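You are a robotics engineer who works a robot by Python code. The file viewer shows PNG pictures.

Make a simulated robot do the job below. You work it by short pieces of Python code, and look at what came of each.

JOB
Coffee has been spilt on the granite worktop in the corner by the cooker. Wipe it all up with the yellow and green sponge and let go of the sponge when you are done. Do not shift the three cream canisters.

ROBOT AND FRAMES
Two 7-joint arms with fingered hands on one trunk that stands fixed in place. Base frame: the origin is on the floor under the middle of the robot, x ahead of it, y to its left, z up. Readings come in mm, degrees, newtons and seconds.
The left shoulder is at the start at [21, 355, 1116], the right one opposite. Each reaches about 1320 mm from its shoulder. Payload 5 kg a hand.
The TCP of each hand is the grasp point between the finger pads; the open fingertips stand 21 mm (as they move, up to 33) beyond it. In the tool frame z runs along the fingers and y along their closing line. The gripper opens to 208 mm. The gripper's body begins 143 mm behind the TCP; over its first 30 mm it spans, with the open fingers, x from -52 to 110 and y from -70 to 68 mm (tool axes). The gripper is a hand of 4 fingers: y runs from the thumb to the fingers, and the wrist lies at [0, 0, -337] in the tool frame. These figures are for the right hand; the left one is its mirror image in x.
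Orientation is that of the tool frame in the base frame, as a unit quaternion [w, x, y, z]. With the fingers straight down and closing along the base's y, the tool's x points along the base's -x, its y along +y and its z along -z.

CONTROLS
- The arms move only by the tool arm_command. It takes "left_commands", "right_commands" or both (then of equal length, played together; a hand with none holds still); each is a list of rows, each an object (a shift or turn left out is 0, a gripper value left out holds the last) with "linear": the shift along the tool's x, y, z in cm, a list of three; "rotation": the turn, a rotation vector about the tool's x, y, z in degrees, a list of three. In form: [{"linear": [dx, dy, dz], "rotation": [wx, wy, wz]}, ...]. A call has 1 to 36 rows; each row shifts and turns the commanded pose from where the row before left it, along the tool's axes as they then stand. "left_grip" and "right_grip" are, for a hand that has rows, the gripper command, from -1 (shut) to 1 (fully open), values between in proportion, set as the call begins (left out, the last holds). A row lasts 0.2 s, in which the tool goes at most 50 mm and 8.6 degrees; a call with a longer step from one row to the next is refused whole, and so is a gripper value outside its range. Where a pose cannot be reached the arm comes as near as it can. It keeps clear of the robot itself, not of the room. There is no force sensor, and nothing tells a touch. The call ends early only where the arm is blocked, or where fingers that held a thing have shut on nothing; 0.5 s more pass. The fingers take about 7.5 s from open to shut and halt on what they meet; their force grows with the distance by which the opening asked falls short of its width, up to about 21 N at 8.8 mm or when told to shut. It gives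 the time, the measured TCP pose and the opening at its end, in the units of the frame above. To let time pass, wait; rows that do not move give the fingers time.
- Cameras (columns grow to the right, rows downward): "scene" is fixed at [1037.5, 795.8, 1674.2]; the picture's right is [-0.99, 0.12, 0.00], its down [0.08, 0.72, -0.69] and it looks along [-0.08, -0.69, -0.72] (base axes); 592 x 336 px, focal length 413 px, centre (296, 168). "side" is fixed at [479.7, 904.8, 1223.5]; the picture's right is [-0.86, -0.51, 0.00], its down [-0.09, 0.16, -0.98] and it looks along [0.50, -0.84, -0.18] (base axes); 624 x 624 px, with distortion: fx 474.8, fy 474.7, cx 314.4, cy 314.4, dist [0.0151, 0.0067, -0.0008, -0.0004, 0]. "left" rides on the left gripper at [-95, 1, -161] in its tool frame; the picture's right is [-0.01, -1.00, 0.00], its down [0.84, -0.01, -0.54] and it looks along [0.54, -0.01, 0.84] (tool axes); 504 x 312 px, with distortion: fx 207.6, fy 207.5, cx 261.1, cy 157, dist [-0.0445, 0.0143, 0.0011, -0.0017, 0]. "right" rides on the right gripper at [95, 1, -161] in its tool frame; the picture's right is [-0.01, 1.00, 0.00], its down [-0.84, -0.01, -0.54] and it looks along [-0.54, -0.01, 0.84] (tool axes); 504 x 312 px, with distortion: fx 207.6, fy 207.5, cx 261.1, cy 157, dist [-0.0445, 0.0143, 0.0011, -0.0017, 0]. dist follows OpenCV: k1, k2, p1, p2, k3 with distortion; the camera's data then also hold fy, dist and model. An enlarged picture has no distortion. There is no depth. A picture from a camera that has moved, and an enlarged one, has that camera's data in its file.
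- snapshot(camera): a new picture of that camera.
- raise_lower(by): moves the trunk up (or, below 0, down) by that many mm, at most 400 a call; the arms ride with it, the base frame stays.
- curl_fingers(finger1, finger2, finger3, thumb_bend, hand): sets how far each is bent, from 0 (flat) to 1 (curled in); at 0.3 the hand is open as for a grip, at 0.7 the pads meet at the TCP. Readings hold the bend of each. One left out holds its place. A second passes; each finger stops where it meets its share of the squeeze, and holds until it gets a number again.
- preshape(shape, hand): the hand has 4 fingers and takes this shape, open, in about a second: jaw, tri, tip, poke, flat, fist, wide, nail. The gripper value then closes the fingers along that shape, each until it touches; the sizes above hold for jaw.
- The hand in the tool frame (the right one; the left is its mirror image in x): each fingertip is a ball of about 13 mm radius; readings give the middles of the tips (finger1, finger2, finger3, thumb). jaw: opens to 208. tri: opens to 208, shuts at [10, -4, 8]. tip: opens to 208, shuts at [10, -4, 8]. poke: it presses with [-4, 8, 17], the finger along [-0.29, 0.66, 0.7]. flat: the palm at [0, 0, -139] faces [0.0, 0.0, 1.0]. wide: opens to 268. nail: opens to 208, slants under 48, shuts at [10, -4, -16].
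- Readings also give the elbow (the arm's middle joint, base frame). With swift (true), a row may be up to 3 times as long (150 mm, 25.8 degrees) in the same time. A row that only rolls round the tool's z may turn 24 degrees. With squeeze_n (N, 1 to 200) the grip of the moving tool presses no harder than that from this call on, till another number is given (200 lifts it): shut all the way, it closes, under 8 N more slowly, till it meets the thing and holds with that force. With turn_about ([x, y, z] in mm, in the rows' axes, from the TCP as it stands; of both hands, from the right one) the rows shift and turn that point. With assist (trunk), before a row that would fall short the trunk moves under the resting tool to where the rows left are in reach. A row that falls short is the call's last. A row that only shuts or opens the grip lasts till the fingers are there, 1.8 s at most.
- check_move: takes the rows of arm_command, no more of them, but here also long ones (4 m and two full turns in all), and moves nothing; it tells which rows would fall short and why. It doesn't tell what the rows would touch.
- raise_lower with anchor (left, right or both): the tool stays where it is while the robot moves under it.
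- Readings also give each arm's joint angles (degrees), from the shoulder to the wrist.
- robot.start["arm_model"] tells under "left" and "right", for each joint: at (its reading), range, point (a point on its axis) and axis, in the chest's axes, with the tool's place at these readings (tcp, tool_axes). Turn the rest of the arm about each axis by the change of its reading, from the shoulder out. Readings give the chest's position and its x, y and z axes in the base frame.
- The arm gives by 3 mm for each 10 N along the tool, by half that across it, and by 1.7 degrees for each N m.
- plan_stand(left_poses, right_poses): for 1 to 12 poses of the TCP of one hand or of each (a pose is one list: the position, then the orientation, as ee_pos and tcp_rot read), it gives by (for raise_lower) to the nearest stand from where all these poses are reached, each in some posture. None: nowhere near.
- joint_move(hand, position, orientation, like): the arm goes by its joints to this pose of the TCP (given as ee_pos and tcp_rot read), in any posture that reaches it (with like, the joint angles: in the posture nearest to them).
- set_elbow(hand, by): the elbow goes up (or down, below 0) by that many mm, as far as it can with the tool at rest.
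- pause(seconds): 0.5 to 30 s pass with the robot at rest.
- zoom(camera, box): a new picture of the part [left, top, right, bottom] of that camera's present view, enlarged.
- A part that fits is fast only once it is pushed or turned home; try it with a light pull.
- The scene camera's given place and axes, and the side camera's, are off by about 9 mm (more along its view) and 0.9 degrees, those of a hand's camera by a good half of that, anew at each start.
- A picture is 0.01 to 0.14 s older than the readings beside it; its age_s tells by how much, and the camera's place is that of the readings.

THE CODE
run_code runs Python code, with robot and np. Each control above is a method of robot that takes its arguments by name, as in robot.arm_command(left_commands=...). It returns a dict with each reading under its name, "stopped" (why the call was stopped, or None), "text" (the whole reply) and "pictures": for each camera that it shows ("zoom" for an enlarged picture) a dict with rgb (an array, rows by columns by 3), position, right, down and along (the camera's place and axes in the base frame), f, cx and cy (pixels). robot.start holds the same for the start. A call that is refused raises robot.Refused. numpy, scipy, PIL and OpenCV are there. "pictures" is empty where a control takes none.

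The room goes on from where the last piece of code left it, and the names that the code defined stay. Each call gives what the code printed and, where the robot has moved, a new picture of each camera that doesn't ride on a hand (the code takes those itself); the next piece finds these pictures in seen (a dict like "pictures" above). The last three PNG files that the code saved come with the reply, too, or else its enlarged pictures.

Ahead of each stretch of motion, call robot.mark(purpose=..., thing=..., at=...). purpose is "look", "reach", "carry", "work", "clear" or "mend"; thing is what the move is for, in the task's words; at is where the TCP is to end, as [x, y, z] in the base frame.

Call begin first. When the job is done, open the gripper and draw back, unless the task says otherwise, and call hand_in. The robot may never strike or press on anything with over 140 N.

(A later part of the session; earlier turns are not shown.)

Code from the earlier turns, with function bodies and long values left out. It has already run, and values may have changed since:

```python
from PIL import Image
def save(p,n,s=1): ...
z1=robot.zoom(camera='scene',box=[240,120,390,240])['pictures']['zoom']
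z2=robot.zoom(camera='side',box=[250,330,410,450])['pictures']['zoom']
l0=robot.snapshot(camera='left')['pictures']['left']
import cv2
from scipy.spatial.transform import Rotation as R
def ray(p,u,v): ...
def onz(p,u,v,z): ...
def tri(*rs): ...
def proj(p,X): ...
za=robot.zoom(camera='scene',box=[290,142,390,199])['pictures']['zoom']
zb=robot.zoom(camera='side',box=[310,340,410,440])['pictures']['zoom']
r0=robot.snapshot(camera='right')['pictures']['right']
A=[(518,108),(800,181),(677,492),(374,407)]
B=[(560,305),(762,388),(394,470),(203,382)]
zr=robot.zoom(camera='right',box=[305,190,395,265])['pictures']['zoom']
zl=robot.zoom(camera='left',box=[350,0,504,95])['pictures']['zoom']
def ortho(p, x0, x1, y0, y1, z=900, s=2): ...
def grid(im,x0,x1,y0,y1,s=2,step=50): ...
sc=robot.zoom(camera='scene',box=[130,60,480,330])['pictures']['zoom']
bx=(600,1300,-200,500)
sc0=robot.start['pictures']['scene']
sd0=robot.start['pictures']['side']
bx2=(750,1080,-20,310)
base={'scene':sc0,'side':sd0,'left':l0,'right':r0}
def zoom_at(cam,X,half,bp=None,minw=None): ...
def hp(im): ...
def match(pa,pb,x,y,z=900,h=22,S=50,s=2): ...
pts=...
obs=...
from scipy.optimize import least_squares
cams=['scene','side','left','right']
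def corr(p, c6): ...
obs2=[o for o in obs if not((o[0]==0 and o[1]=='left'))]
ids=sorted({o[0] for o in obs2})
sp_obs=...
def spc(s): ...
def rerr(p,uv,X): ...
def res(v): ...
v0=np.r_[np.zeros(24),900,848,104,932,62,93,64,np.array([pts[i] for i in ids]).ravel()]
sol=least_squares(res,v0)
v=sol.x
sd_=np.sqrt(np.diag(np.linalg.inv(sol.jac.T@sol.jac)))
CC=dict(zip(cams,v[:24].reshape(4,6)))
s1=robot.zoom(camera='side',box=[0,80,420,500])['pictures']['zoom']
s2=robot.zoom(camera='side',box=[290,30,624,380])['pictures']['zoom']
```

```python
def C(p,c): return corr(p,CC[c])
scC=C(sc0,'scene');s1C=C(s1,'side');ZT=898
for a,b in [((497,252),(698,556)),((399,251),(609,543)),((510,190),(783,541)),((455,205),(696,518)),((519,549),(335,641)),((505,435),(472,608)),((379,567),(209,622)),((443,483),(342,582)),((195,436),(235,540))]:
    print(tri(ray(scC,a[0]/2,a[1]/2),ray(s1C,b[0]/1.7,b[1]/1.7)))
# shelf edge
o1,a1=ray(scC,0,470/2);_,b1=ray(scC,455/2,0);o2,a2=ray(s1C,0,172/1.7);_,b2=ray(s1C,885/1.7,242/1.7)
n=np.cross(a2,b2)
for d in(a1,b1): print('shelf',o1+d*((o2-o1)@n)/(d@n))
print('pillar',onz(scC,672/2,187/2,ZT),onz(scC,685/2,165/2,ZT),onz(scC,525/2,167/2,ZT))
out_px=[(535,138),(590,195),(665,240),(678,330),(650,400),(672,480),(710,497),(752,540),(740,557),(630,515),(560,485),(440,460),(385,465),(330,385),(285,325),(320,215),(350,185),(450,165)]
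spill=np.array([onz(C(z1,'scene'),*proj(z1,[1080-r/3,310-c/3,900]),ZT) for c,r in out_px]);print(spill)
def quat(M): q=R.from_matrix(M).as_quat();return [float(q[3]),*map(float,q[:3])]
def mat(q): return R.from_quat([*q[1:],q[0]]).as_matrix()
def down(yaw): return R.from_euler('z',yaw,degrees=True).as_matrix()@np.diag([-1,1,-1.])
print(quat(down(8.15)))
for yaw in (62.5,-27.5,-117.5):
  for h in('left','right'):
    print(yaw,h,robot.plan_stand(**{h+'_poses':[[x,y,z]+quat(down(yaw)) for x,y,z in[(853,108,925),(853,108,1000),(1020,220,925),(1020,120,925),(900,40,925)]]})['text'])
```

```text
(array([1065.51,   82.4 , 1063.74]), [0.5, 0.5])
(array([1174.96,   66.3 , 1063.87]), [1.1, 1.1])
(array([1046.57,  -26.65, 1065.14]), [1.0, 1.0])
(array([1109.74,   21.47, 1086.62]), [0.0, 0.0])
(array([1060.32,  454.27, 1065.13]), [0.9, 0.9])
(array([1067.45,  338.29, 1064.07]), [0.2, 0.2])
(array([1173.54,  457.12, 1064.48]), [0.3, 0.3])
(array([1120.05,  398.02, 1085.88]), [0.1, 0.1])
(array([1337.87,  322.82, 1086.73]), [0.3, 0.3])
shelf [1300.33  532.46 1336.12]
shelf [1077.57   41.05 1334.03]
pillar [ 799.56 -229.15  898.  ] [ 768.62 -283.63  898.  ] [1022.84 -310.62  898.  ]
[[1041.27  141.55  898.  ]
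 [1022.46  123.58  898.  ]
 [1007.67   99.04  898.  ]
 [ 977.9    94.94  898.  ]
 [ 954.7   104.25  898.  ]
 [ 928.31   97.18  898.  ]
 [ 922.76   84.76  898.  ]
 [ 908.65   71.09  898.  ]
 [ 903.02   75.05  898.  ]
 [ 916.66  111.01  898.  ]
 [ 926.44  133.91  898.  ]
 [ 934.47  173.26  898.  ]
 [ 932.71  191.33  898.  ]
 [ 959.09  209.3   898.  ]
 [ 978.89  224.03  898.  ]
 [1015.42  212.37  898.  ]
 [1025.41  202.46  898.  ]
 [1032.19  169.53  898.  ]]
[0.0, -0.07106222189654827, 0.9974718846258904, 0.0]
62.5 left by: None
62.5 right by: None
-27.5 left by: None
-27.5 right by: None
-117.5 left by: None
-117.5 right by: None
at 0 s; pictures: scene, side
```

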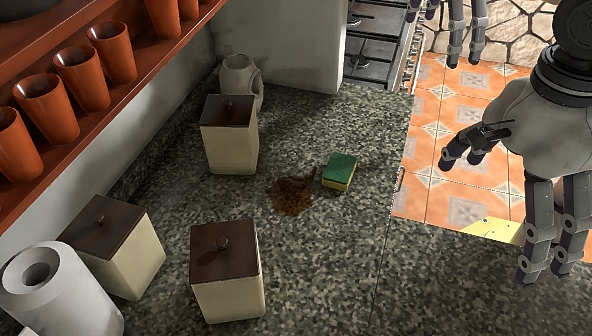

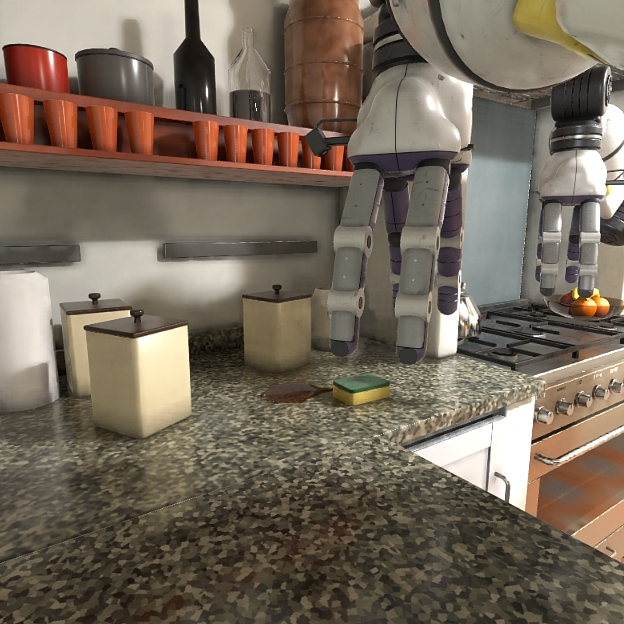

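```python
from scipy.spatial.transform import Slerp
TILT=9
def ori(yaw,t=None):
    t=TILT if t is None else t
    return R.from_euler('z',yaw,degrees=True).as_matrix()@R.from_euler('y',-t,degrees=True).as_matrix()@np.diag([-1,1,-1.])
print(ori(0))
def rows_for(poses,cur):
    p,M=cur;rows=[]
    for q,N in poses:
        rows.append({'linear':[float(a) for a in M.T@(np.array(q)-p)/10],'rotation':[float(a) for a in np.degrees(R.from_matrix(M.T@N).as_rotvec())]})
        p,M=np.array(q,float),N
    return rows
cmd=(np.array(robot.start['left_ee_pos'],float),mat(robot.start['left_tcp_rot']))
for t in (6,8,9,10,12):
    ps=[([852,106,990],ori(62.5,t)),([852,106,935],ori(62.5,t)),([900,40,935],ori(-12,t)),([1005,150,935],ori(-12,t)),([1000,240,935],ori(-12,t)),([1015,150,935],ori(-12,t)),([1025,150,935],ori(-12,t))]
    print(t,robot.plan_stand(left_poses=[list(p)+quat(M) for p,M in ps[:5]])['text'])
    print(robot.check_move(left_commands=rows_for(ps,cmd))['text'])
```

```text
[[-0.99  0.    0.16]
 [ 0.    1.    0.  ]
 [-0.16  0.   -0.99]]
6 by: None
left hand would fall short: row 6, 7 (row 6: the arm is stretched; short by 25.0 mm and 0.0 degrees; no clear posture reaches the last pose from here; it does with the tool turned by [-3.0, -15.0, 0.0] degrees about the base axes; with assist the robot looks for a place from which the rows are in reach)
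left fingertips at the last pose, as now bent (base frame): [[1078.0, 258.0, 931.0], [1022.0, 270.0, 925.0], [974.0, 41.0, 925.0], [1030.0, 30.0, 931.0]]
8 by: None
left hand would fall short: row 7 (row 7: the arm is stretched; short by 9.0 mm and 0.0 degrees; the last pose is in reach with the trunk moved by 50.0 mm; with assist the robot looks for a place from which the rows are in reach)
left fingertips at the last pose, as now bent (base frame): [[1079.0, 258.0, 932.0], [1022.0, 270.0, 924.0], [974.0, 41.0, 924.0], [1030.0, 29.0, 932.0]]
9 by: None
every row is in reach
left fingertips at the last pose, as now bent (base frame): [[1079.0, 258.0, 933.0], [1023.0, 270.0, 924.0], [974.0, 41.0, 924.0], [1030.0, 29.0, 933.0]]
10 by: None
every row is in reach
left fingertips at the last pose, as now bent (base frame): [[1079.0, 258.0, 933.0], [1023.0, 270.0, 923.0], [974.0, 41.0, 923.0], [1030.0, 29.0, 933.0]]
12 by: None
every row is in reach
left fingertips at the last pose, as now bent (base frame): [[1079.0, 258.0, 934.0], [1023.0, 270.0, 922.0], [975.0, 41.0, 922.0], [1030.0, 29.0, 934.0]]
at 0 s; pictures: scene, side
```

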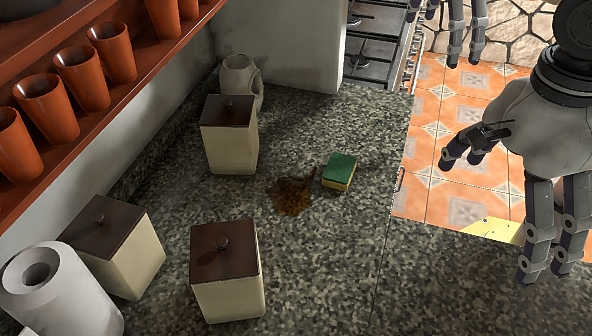

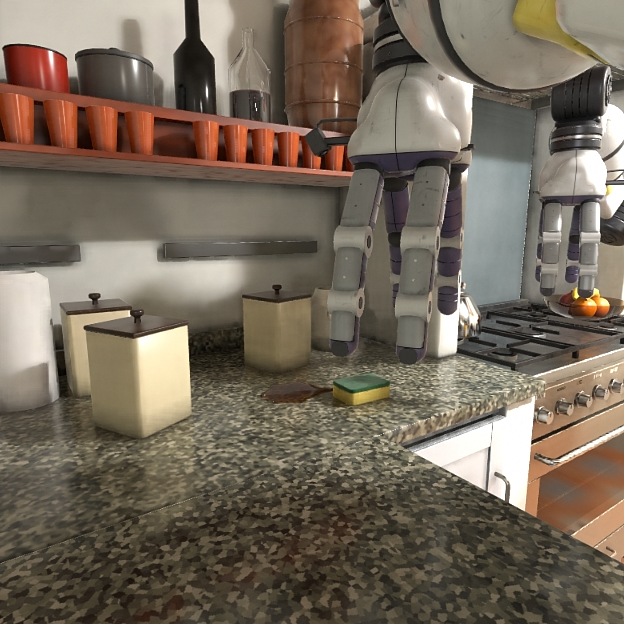

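```python
def ease(s): return s*s*(3-2*s)
def rd(r):
    print('stopped',r['stopped'],'t',r['time_s'])
    M=mat(r['left_tcp_rot']);p=np.array(r['left_ee_pos'])
    print('pos',p,'cmd',cmd[0],'roterr',np.degrees(R.from_matrix(M@cmd[1].T).as_rotvec()),'open',r['left_opening'])
    print('tips',r['left_fingertips'],'\n',np.array(r['left_fingertips'])@M.T+p)
    print('joints',r['left_joint angles'],'elbow',r['left_elbow'],'chest',r['chest position'])
def go(poses,**kw):
    global cmd,last
    last=robot.arm_command(left_commands=rows_for(poses,cmd),**kw)
    cmd=(np.array(poses[-1][0],float),poses[-1][1]);rd(last);return last
G=np.array([851.4,105.9,990.]);YAW=62.5
sl=Slerp([0,1],R.from_matrix([cmd[1],ori(YAW)]));n=18;ps=[]
for k in range(1,n+1):
    s=ease(k/n);p=cmd[0]+(G-cmd[0])*np.array([s,s,s**1.6]);ps.append((p,sl(s).as_matrix()))
ck=robot.check_move(left_commands=rows_for(ps,cmd))['text'];print(ck)
if 'every row' in ck:
    robot.mark(purpose='reach',thing='yellow and green sponge',at=[851,106,938])
    r=go(ps,left_grip=-0.08)
    l1=robot.snapshot(camera='left')['pictures']['left'];save(l1,'l1.png',2)
    zb1=robot.zoom(camera='side',box=[305,310,415,420])['pictures']['zoom'];save(zb1,'z2.png',1.5)
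```

```text
every row is in reach
left fingertips at the last pose, as now bent (base frame): [[762.0, 186.0, 988.0], [735.0, 135.0, 978.0], [943.0, 28.0, 978.0], [969.0, 78.0, 987.0]]
stopped None t 4.3
pos [852.5 105.8 990.9] cmd [851.4 105.9 990. ] roterr [ 0.13  0.1  -0.15] open 94.8
tips [[-28.8, 60.3, 9.1], [28.7, 60.1, 9.0], [29.4, -60.7, 8.3], [-29.1, -60.5, 9.0]] 
 [[812.94 160.25 986.6 ]
 [786.74 109.85 977.64]
 [893.38  53.09 977.92]
 [920.08 104.44 986.45]]
joints [113.3, 8.2, -106.8, 60.6, -72.1, 93.6, 21.3] elbow [493.6, 395.6, 1304.4] chest [1.8, -0.8, 1116.9]
at 4 s; pictures: scene, side, l1.png, z2.png
```

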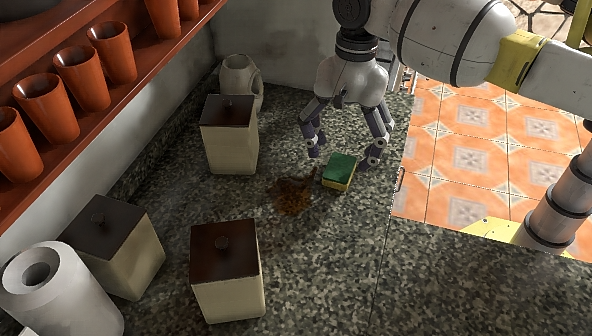

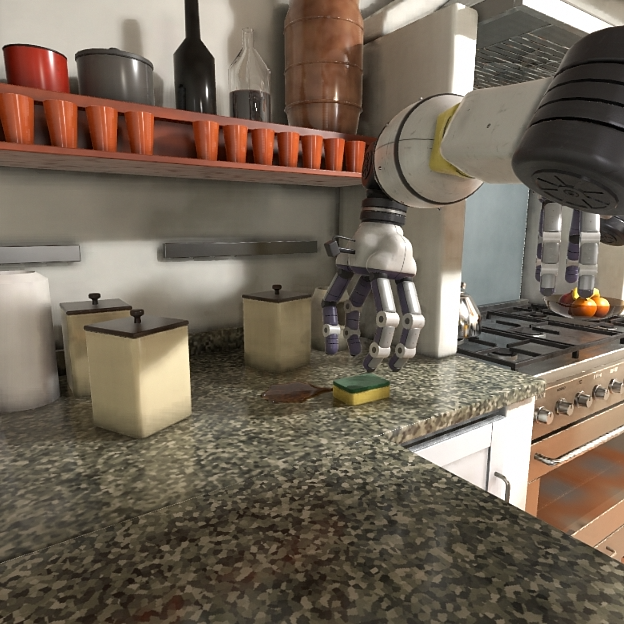

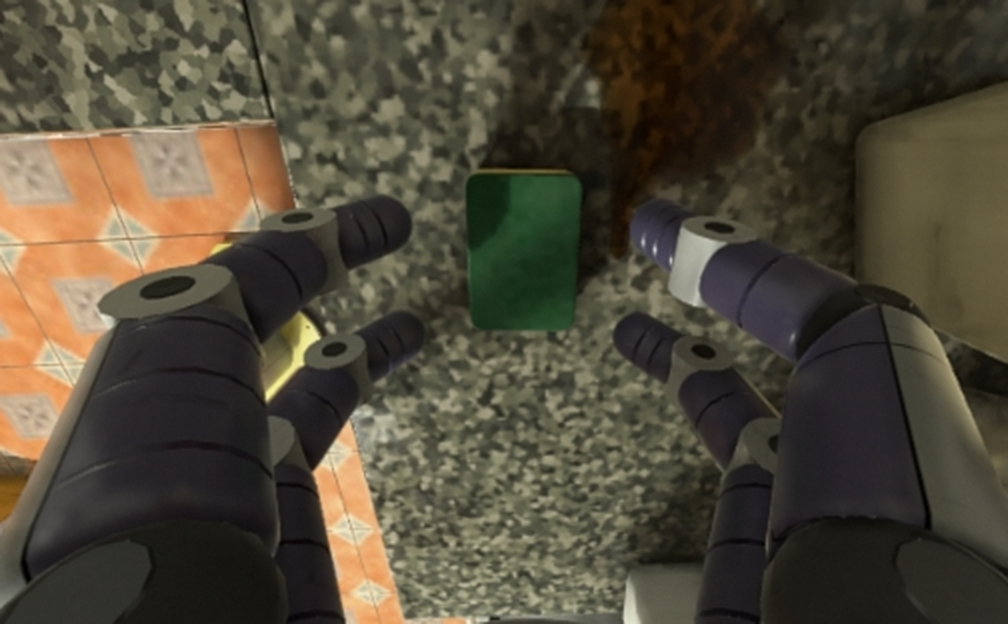

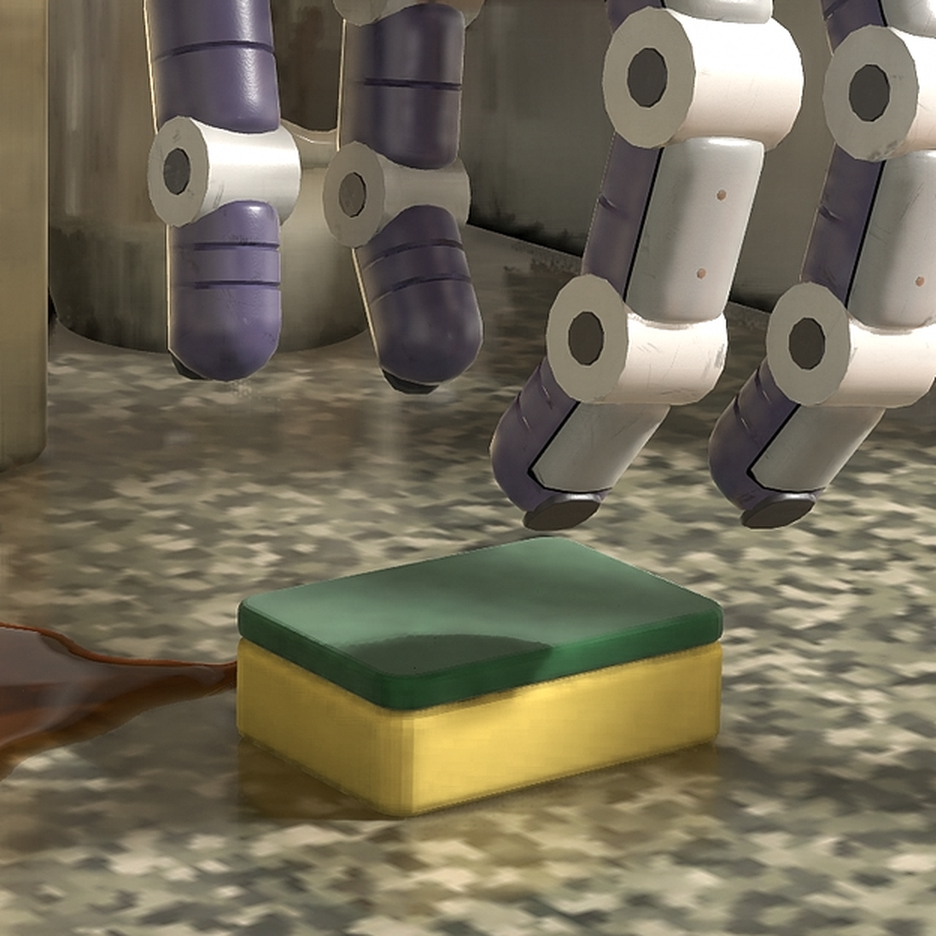

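```python
tips1=np.array(last['left_fingertips'])@mat(last['left_tcp_rot']).T+np.array(last['left_ee_pos'])
ctl=[('side',zb1,np.array(u)/1.5,X) for u,X in zip([(553,455),(769,458),(430,334),(224,327)],tips1)]
ctl+=[('left',l1,np.array(u)/2,X) for u,X in zip([(383,222),(402,334),(637,336),(659,226)],tips1)]
for i,(x,y) in enumerate(pts):
    ref=[o for o in obs if o[0]==i and o[1]=='scene']
    zz=zoom_at('left',[x,y,900],55,bp=l1)
    if zz is None or not ref: continue
    m,X=match(ref[0][2],zz,x,y);print((x,y),round(m,2),(X-[x,y,900])[:2])
    if m>0.8: obs2.append((i,'left',zz,proj(zz,X)))
def res2(v):
    Cc=v[:24].reshape(4,6)
    return np.r_[res(v),np.concatenate([rerr(corr(p,Cc[cams.index(c)]),uv,X)/1.2 for c,p,uv,X in ctl])]
sol=least_squares(res2,v);v=sol.x
sd_=np.sqrt(np.diag(np.linalg.inv(sol.jac.T@sol.jac)))
print(v[:24].reshape(4,6),v[24:31],sd_[24:31],2*sol.cost,len(sol.fun),sol.fun[-24:])
CC=dict(zip(cams,v[:24].reshape(4,6)))
zl1=robot.zoom(camera='left',box=[170,65,350,185])['pictures']['zoom']
def overlay(p,c,name,s,polys=(),balls=()):
    q=C(p,c);im=np.array(Image.fromarray(np.asarray(p['rgb']).astype(np.uint8)).resize((int(p['rgb'].shape[1]*s),int(p['rgb'].shape[0]*s)),Image.LANCZOS))
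    for P_ in polys: cv2.polylines(im,[np.round([proj(q,X)*s for X in P_]).astype(np.int32)],True,(255,0,255),1)
    for X in balls: cv2.circle(im,tuple(int(a) for a in np.round(proj(q,X)*s)),int(13*s*q['f']/((X-q['position'])@q['along'])),(0,255,255),1)
    Image.fromarray(im).save(name)
overlay(zl1,'left','z1.png',2,[spc(v[25:31])],tips1);overlay(zb1,'side','z2.png',1.5,[spc(v[25:31])],tips1)
```

```text
(800, 200) 0.98 [7.5 7.5]
(770, 130) 0.58 [9.  9.5]
(740, 60) 0.68 [10.5 11.5]
(720, -20) 0.98 [11.5 14. ]
(700, -100) 0.98 [13.  16.5]
(800, -60) 0.97 [10. 15.]
(900, -30) 0.24 [15. 28.]
(980, 20) 0.33 [-15.5  11.5]
(880, 230) 0.29 [  6.5 -20.5]
[[ 3.85 -5.01  1.98 -0.63 -0.63  0.17]
 [-2.73 -4.61  8.59 -0.12  0.09 -0.1 ]
 [ 0.78  2.45 -3.37  0.25  0.37  0.23]
 [-3.23  0.25  2.59  0.05 -0.22 -0.29]] [900.41 853.61 105.75 932.33  62.6   93.49  64.29] [0.72 0.58 0.84 0.79 0.39 0.82 0.7 ] 32.726867428845416 228 [-0.4  -0.14 -0.11 -0.19  0.33 -1.28  0.42  0.34 -0.46 -0.29 -0.29  0.42
  1.01 -0.54 -0.37 -0.17  0.09  0.06  0.75  0.3  -0.13  0.76 -0.19  0.23]
at 4 s; pictures: z1.png, z2.png
```

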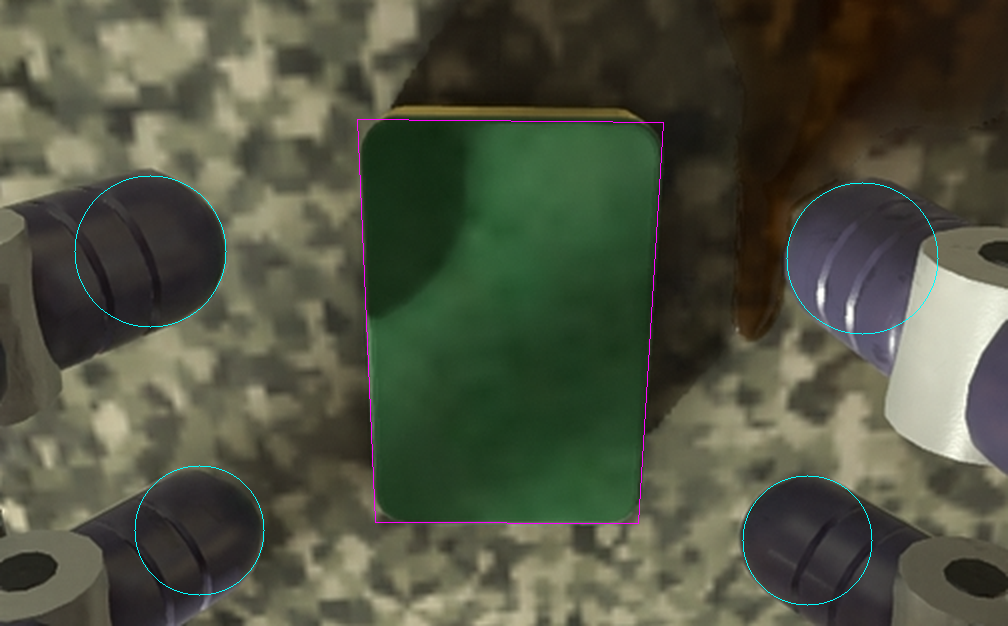

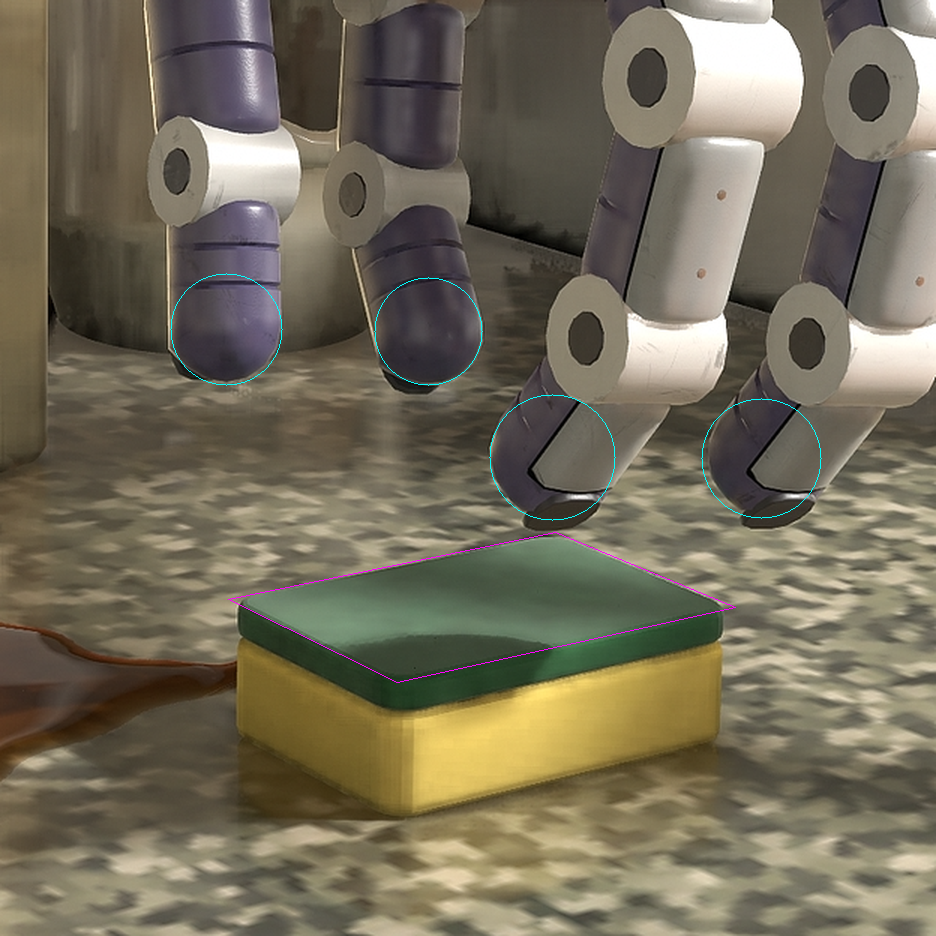

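```python
ZT=900.4;TILT=8
G=np.array([851.7,104.9,931.1])
def seg(p1,M1,n,start=None):
    p0,M0=start or cmd
    sl=Slerp([0,1],R.from_matrix([M0,M1]))
    return [(p0+(np.array(p1)-p0)*ease(k/n),sl(ease(k/n)).as_matrix()) for k in range(1,n+1)]
robot.mark(purpose='reach',thing='yellow and green sponge',at=[float(a) for a in G])
r=go(seg(G,ori(YAW),6),left_grip=-0.25)
r=go([cmd]*2,left_grip=-1,squeeze_n=18)
def tipsw(r): return np.array(r['left_fingertips'])@mat(r['left_tcp_rot']).T+np.array(r['left_ee_pos'])
zb1=robot.zoom(camera='side',box=[305,330,415,440])['pictures']['zoom']
zl1=robot.zoom(camera='left',box=[170,75,350,195])['pictures']['zoom']
overlay(zl1,'left','z1.png',2,[spc(v[25:31])],tipsw(r));overlay(zb1,'side','z2.png',1.5,[spc(v[25:31])],tipsw(r))
```

```text
stopped None t 6.0
pos [853.6 104.8 932.1] cmd [851.7 104.9 931.1] roterr [ 0.06 -0.15  0.03] open 78.6
tips [[-28.7, 51.1, 8.4], [29.6, 52.5, 7.7], [28.8, -51.8, 8.1], [-28.0, -52.2, 7.7]] 
 [[821.92 154.63 927.75]
 [794.02 103.97 920.2 ]
 [886.96  56.61 920.11]
 [913.21 106.28 928.52]]
joints [110.1, 9.5, -107.5, 63.7, -73.8, 89.7, 23.2] elbow [504.0, 404.5, 1276.8] chest [1.8, -0.6, 1116.8]
stopped None t 8.7
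pos [852.1 104.5 933.2] cmd [851.7 104.9 931.1] roterr [ 0.12 -0.24  0.03] open 31.3
tips [[-29.3, 21.0, 5.1], [28.8, 24.6, 6.9], [28.8, -22.9, 5.9], [-28.7, -21.8, 6.2]] 
 [[847.19 140.56 932.28]
 [817.61  91.42 922.19]
 [859.68  69.38 923.31]
 [884.96 120.43 931.23]]
joints [110.2, 9.5, -107.5, 63.7, -73.8, 89.8, 23.3] elbow [503.2, 402.9, 1277.4] chest [1.7, -0.6, 1116.8]
at 9 s; pictures: scene, side, z1.png, z2.png
```

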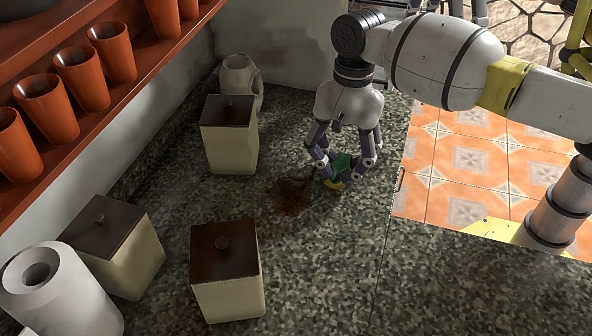

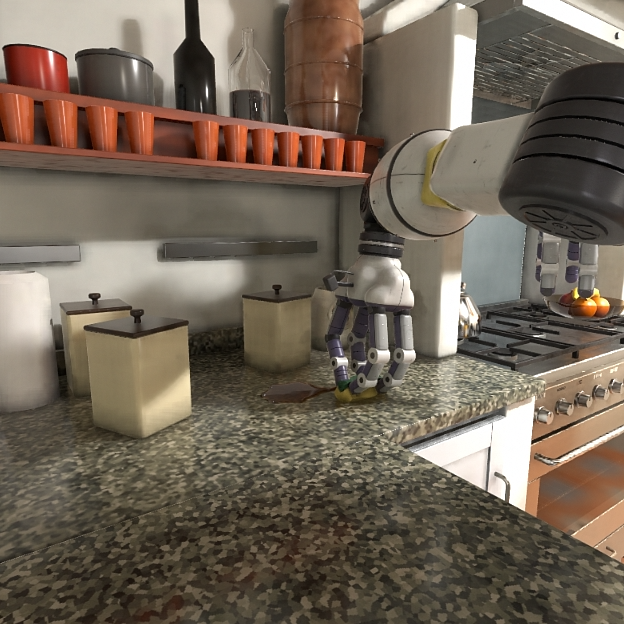

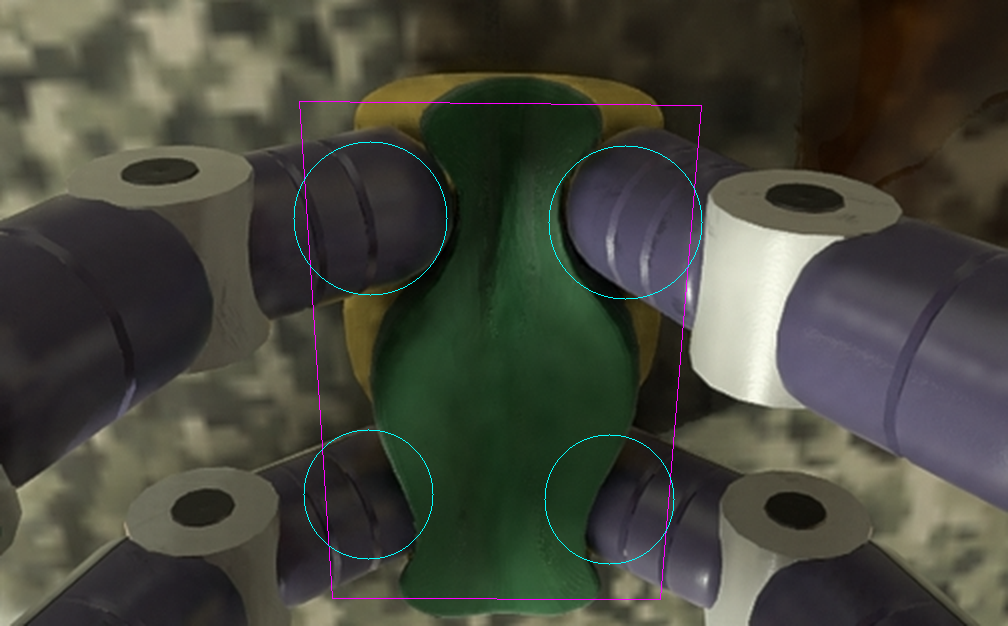

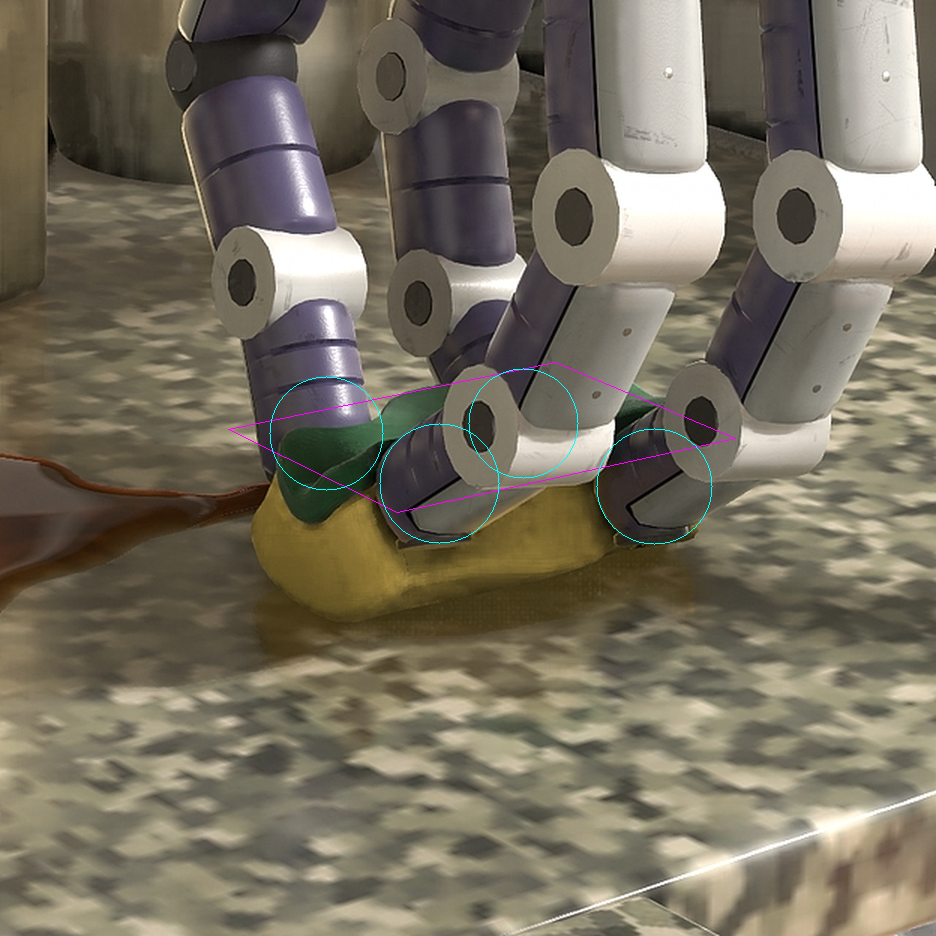

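```python
robot.mark(purpose='reach',thing='yellow and green sponge',at=[float(a) for a in G])
r=go([cmd],left_grip=-0.56)
zb1=robot.zoom(camera='side',box=[305,330,415,440])['pictures']['zoom']
zl1=robot.zoom(camera='left',box=[170,75,350,195])['pictures']['zoom']
zr1=robot.zoom(camera='right',box=[305,190,395,265])['pictures']['zoom'];save(zr1,'z3.png',2)
overlay(zl1,'left','z1.png',2,[spc(v[25:31])],tipsw(r));overlay(zb1,'side','z2.png',1.5,[spc(v[25:31])],tipsw(r))
```

```text
stopped None t 9.8
pos [852.2 104.5 930.9] cmd [851.7 104.9 931.1] roterr [ 0.07 -0.14 -0.07] open 51.5
tips [[-29.2, 39.8, 9.0], [29.5, 39.8, 8.9], [29.8, -39.6, 9.4], [-28.2, -39.3, 8.7]] 
 [[830.89 149.67 926.05]
 [804.    98.14 917.85]
 [874.29  61.19 917.45]
 [900.53 112.15 926.34]]
joints [110.1, 9.5, -107.5, 63.7, -73.8, 89.7, 23.2] elbow [504.4, 404.7, 1276.6] chest [1.8, -0.6, 1116.8]
at 10 s; pictures: scene, side, z3.png, z1.png, z2.png
```

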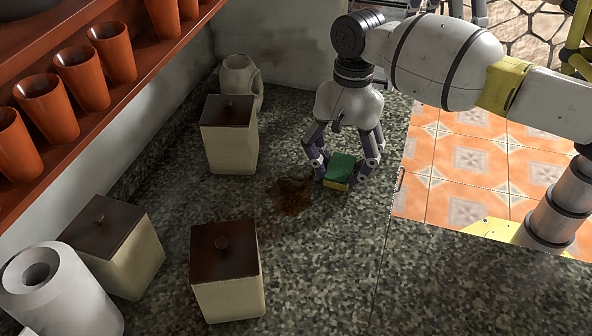

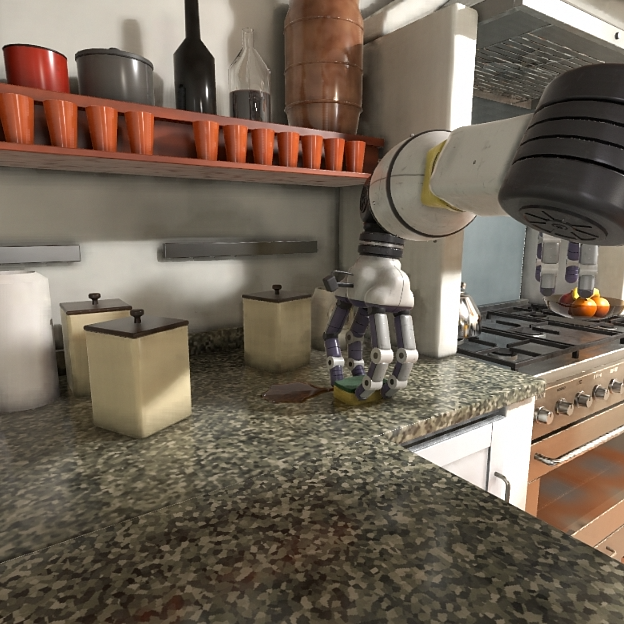

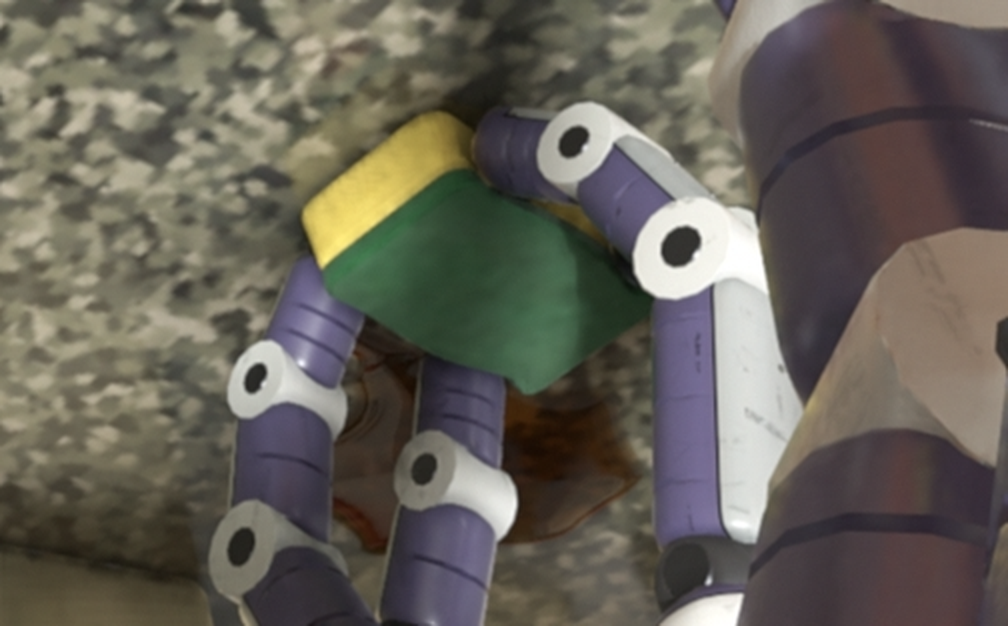

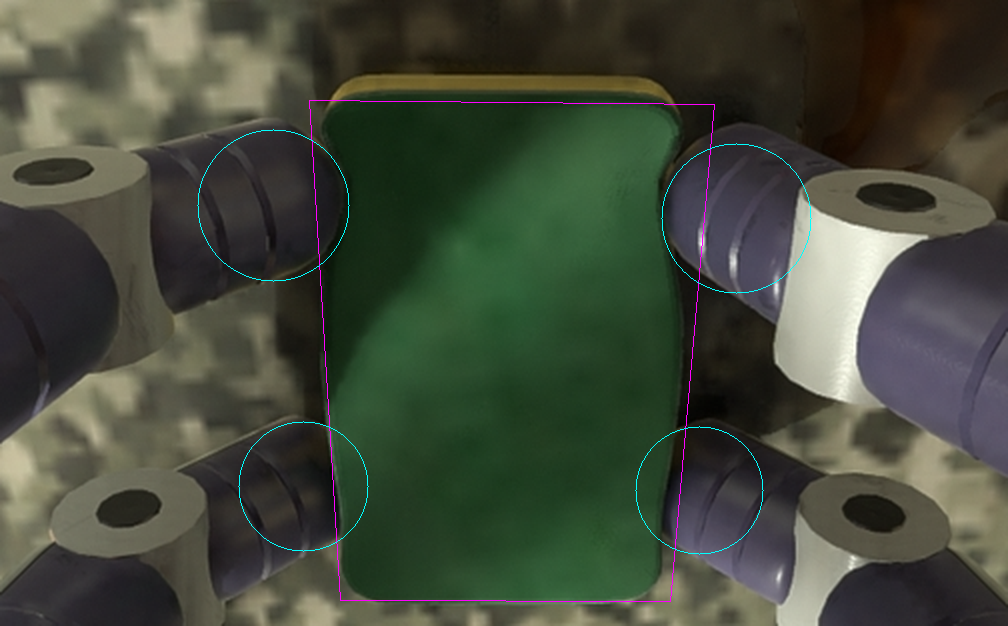

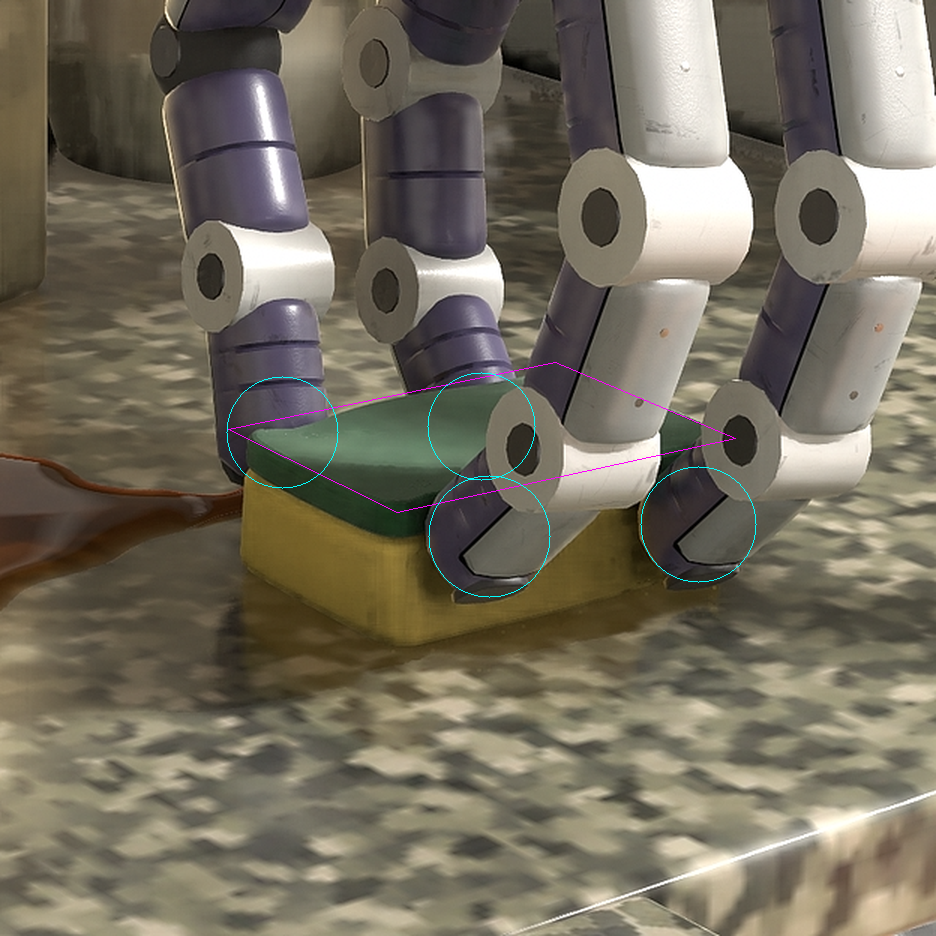

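```python
spill=np.array([onz(C(z1,'scene'),*proj(z1,[1080-r_/3,310-c/3,900]),ZT) for c,r_ in out_px])
WY=-12;U=np.array([np.cos(np.radians(WY)),np.sin(np.radians(WY)),0]);W=np.array([-U[1],U[0],0])
print((spill@U).min(),(spill@U).max(),(spill@W).min(),(spill@W).max())
ZW=931.1
def uw(u,w,z=None): return U*u+W*w+np.array([0,0,ZW if z is None else z])
T=uw(900,212);n=15;ps=[]
for k in range(1,n+1):
    t=k/n;s=ease(np.clip((t-0.04)/0.92,0,1))
    p=cmd[0]+(T-cmd[0])*s;p[2]=ZW+22*np.sin(np.pi*t)**0.8 if k<n else ZW
    ps.append((p,ori(YAW+(WY-YAW)*s)))
ck=robot.check_move(left_commands=rows_for(ps+[(uw(900,460),ori(WY)),(uw(958,460),ori(WY)),(uw(958,270),ori(WY))],cmd))['text'];print(ck)
def look(box=[235,320,415,450]):
    zs=robot.zoom(camera='side',box=box)['pictures']['zoom'];overlay(zs,'side','z2.png',1.6,[spill])
    zc=robot.zoom(camera='scene',box=[225,125,385,245])['pictures']['zoom'];overlay(zc,'scene','z1.png',2,[spill])
    zl=robot.zoom(camera='left',box=[120,40,400,215])['pictures']['zoom'];overlay(zl,'left','z3.png',2,[])
    return zs,zc,zl
if 'every row' in ck:
    robot.mark(purpose='carry',thing='yellow and green sponge',at=[float(a) for a in T])
    r=go(ps);pics=look()
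```

```text
869.1036556003514 990.3093695673922 255.76722535206332 419.9497850327917
every row is in reach
left fingertips at the last pose, as now bent (base frame): [[1031.0, 98.0, 927.0], [975.0, 110.0, 919.0], [958.0, 31.0, 919.0], [1015.0, 21.0, 927.0]]
stopped None t 13.1
pos [925.5  18.7 932.8] cmd [924.41  20.25 931.1 ] roterr [ 0.03 -0.08 -0.08] open 41.5
tips [[-28.5, 36.6, 8.8], [30.1, 36.5, 8.2], [28.1, -36.0, 9.2], [-29.0, -34.2, 8.8]] 
 [[961.96  48.33 928.12]
 [905.12  60.4  920.49]
 [892.02 -10.94 919.72]
 [947.63 -21.01 928.13]]
joints [104.1, 1.5, -99.4, 46.6, -78.3, 86.2, -57.5] elbow [518.6, 332.2, 1233.5] chest [2.0, -0.6, 1116.8]
at 13 s; pictures: scene, side, z2.png, z1.png, z3.png
```

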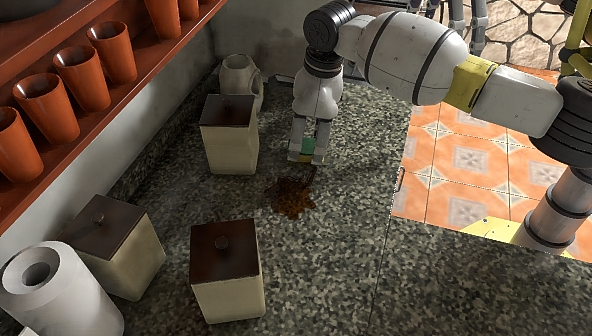

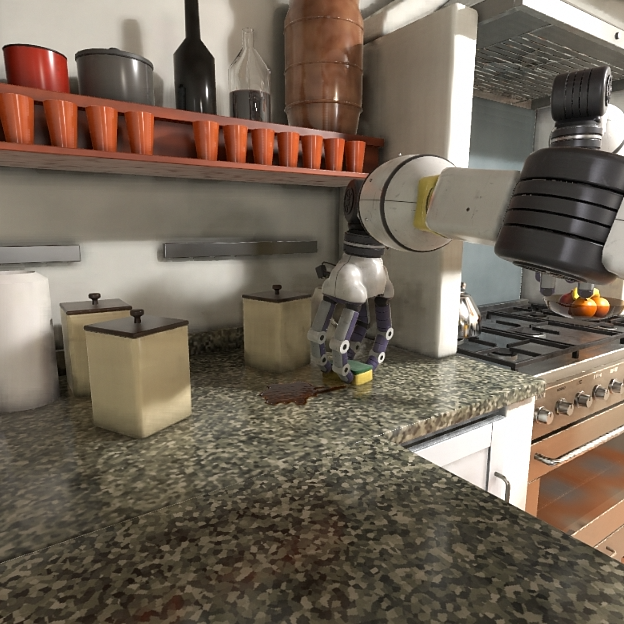

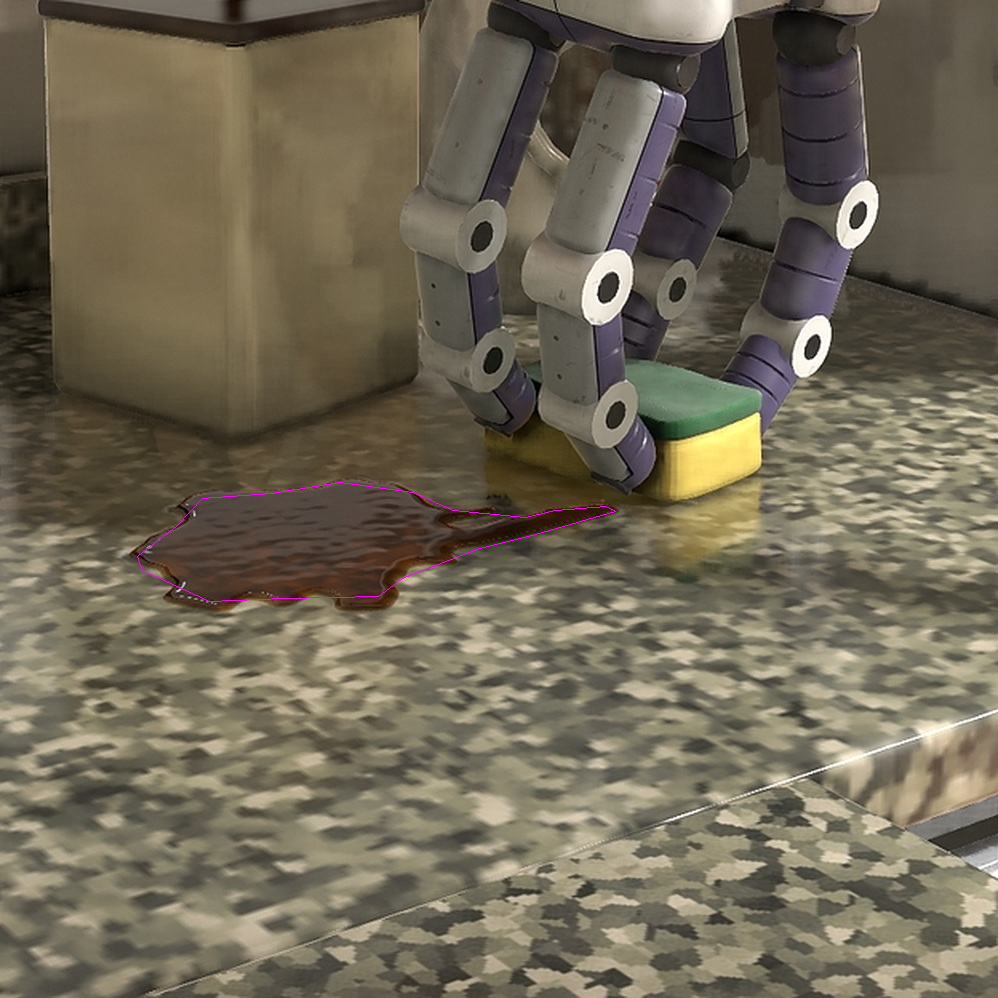

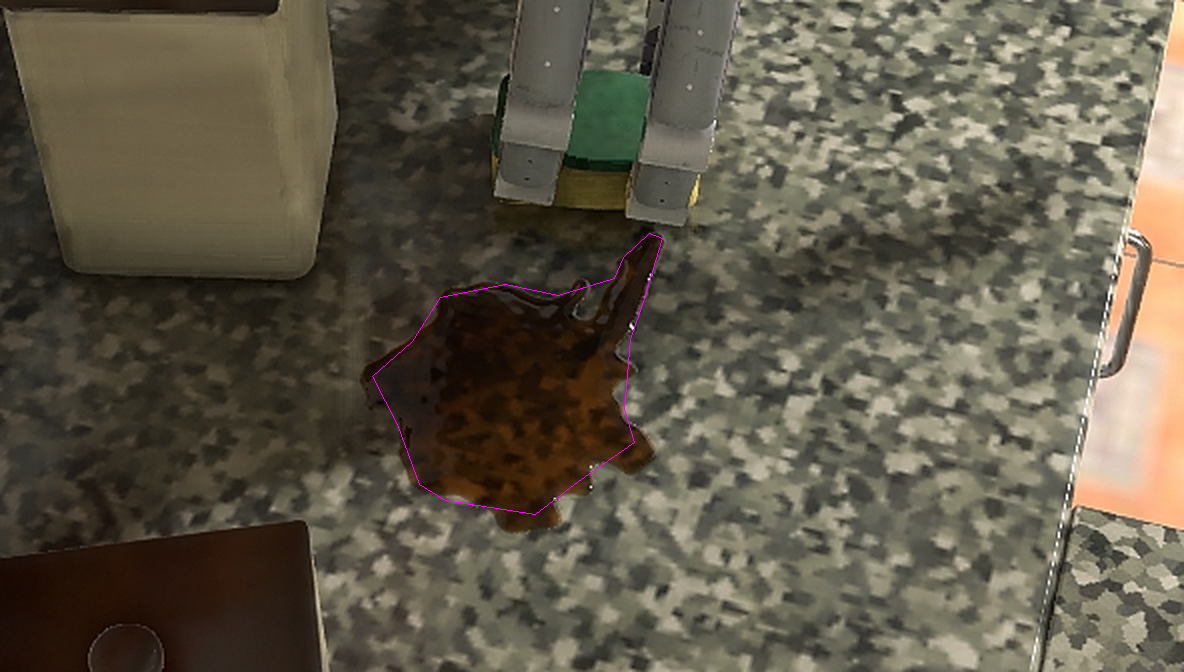

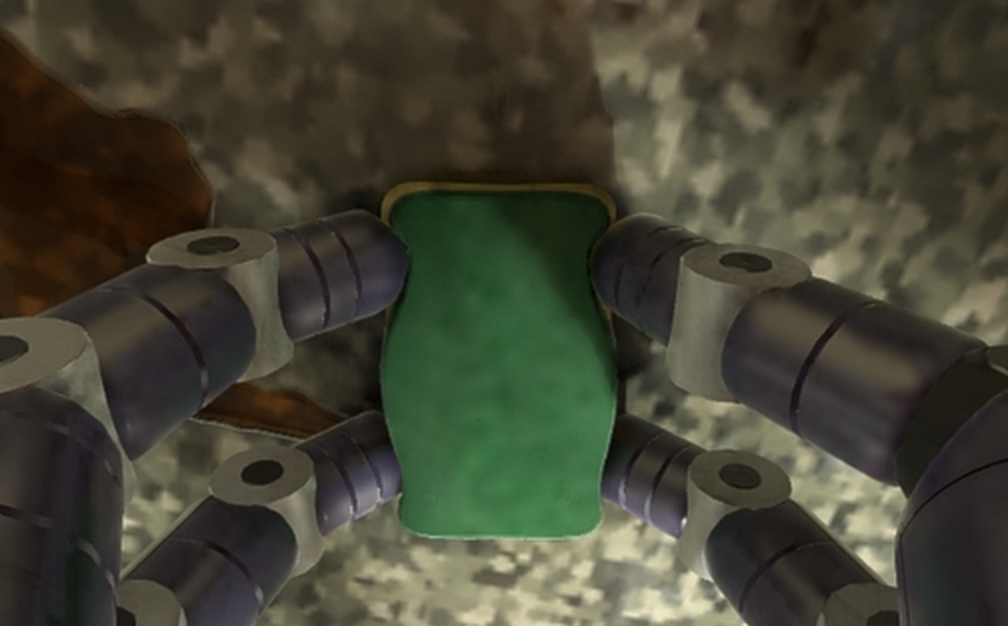

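```python
ZW=930.0
def stroke(wp,step=9,yaw=None):
    pts_=np.array([cmd[0]]+[uw(*a) for a in wp]);d=np.r_[0,np.cumsum(np.linalg.norm(np.diff(pts_,axis=0),axis=1))]
    n=int(np.ceil(d[-1]/step))+1
    vel=np.ones(n);vel[0]=vel[-1]=.5;s=np.cumsum(vel)/vel.sum()*d[-1]
    return [(np.array([np.interp(a,d,pts_[:,j]) for j in range(3)]),ori(WY)) for a in s]
ps=stroke([(900,225),(897,470)]);print(len(ps))
robot.mark(purpose='work',thing='spilt coffee',at=[float(a) for a in ps[-1][0]])
r=go(ps);pics=look([215,320,395,450])
```

```text
30
stopped None t 19.4
pos [975.6 273.5 931.8] cmd [975.12 273.23 930.  ] roterr [-0.24 -0.39  0.02] open 41.4
tips [[-28.5, 36.6, 8.8], [30.1, 36.5, 8.2], [28.1, -36.0, 9.2], [-29.0, -34.2, 8.8]] 
 [[1012.04  303.17  927.18]
 [ 955.22  315.1   919.18]
 [ 942.25  243.74  918.67]
 [ 997.82  233.81  927.44]]
joints [103.7, 18.8, -100.0, 49.2, -79.2, 86.1, -72.2] elbow [504.2, 485.6, 1223.4] chest [1.8, -0.5, 1117.0]
at 19 s; pictures: scene, side, z2.png, z1.png, z3.png
```

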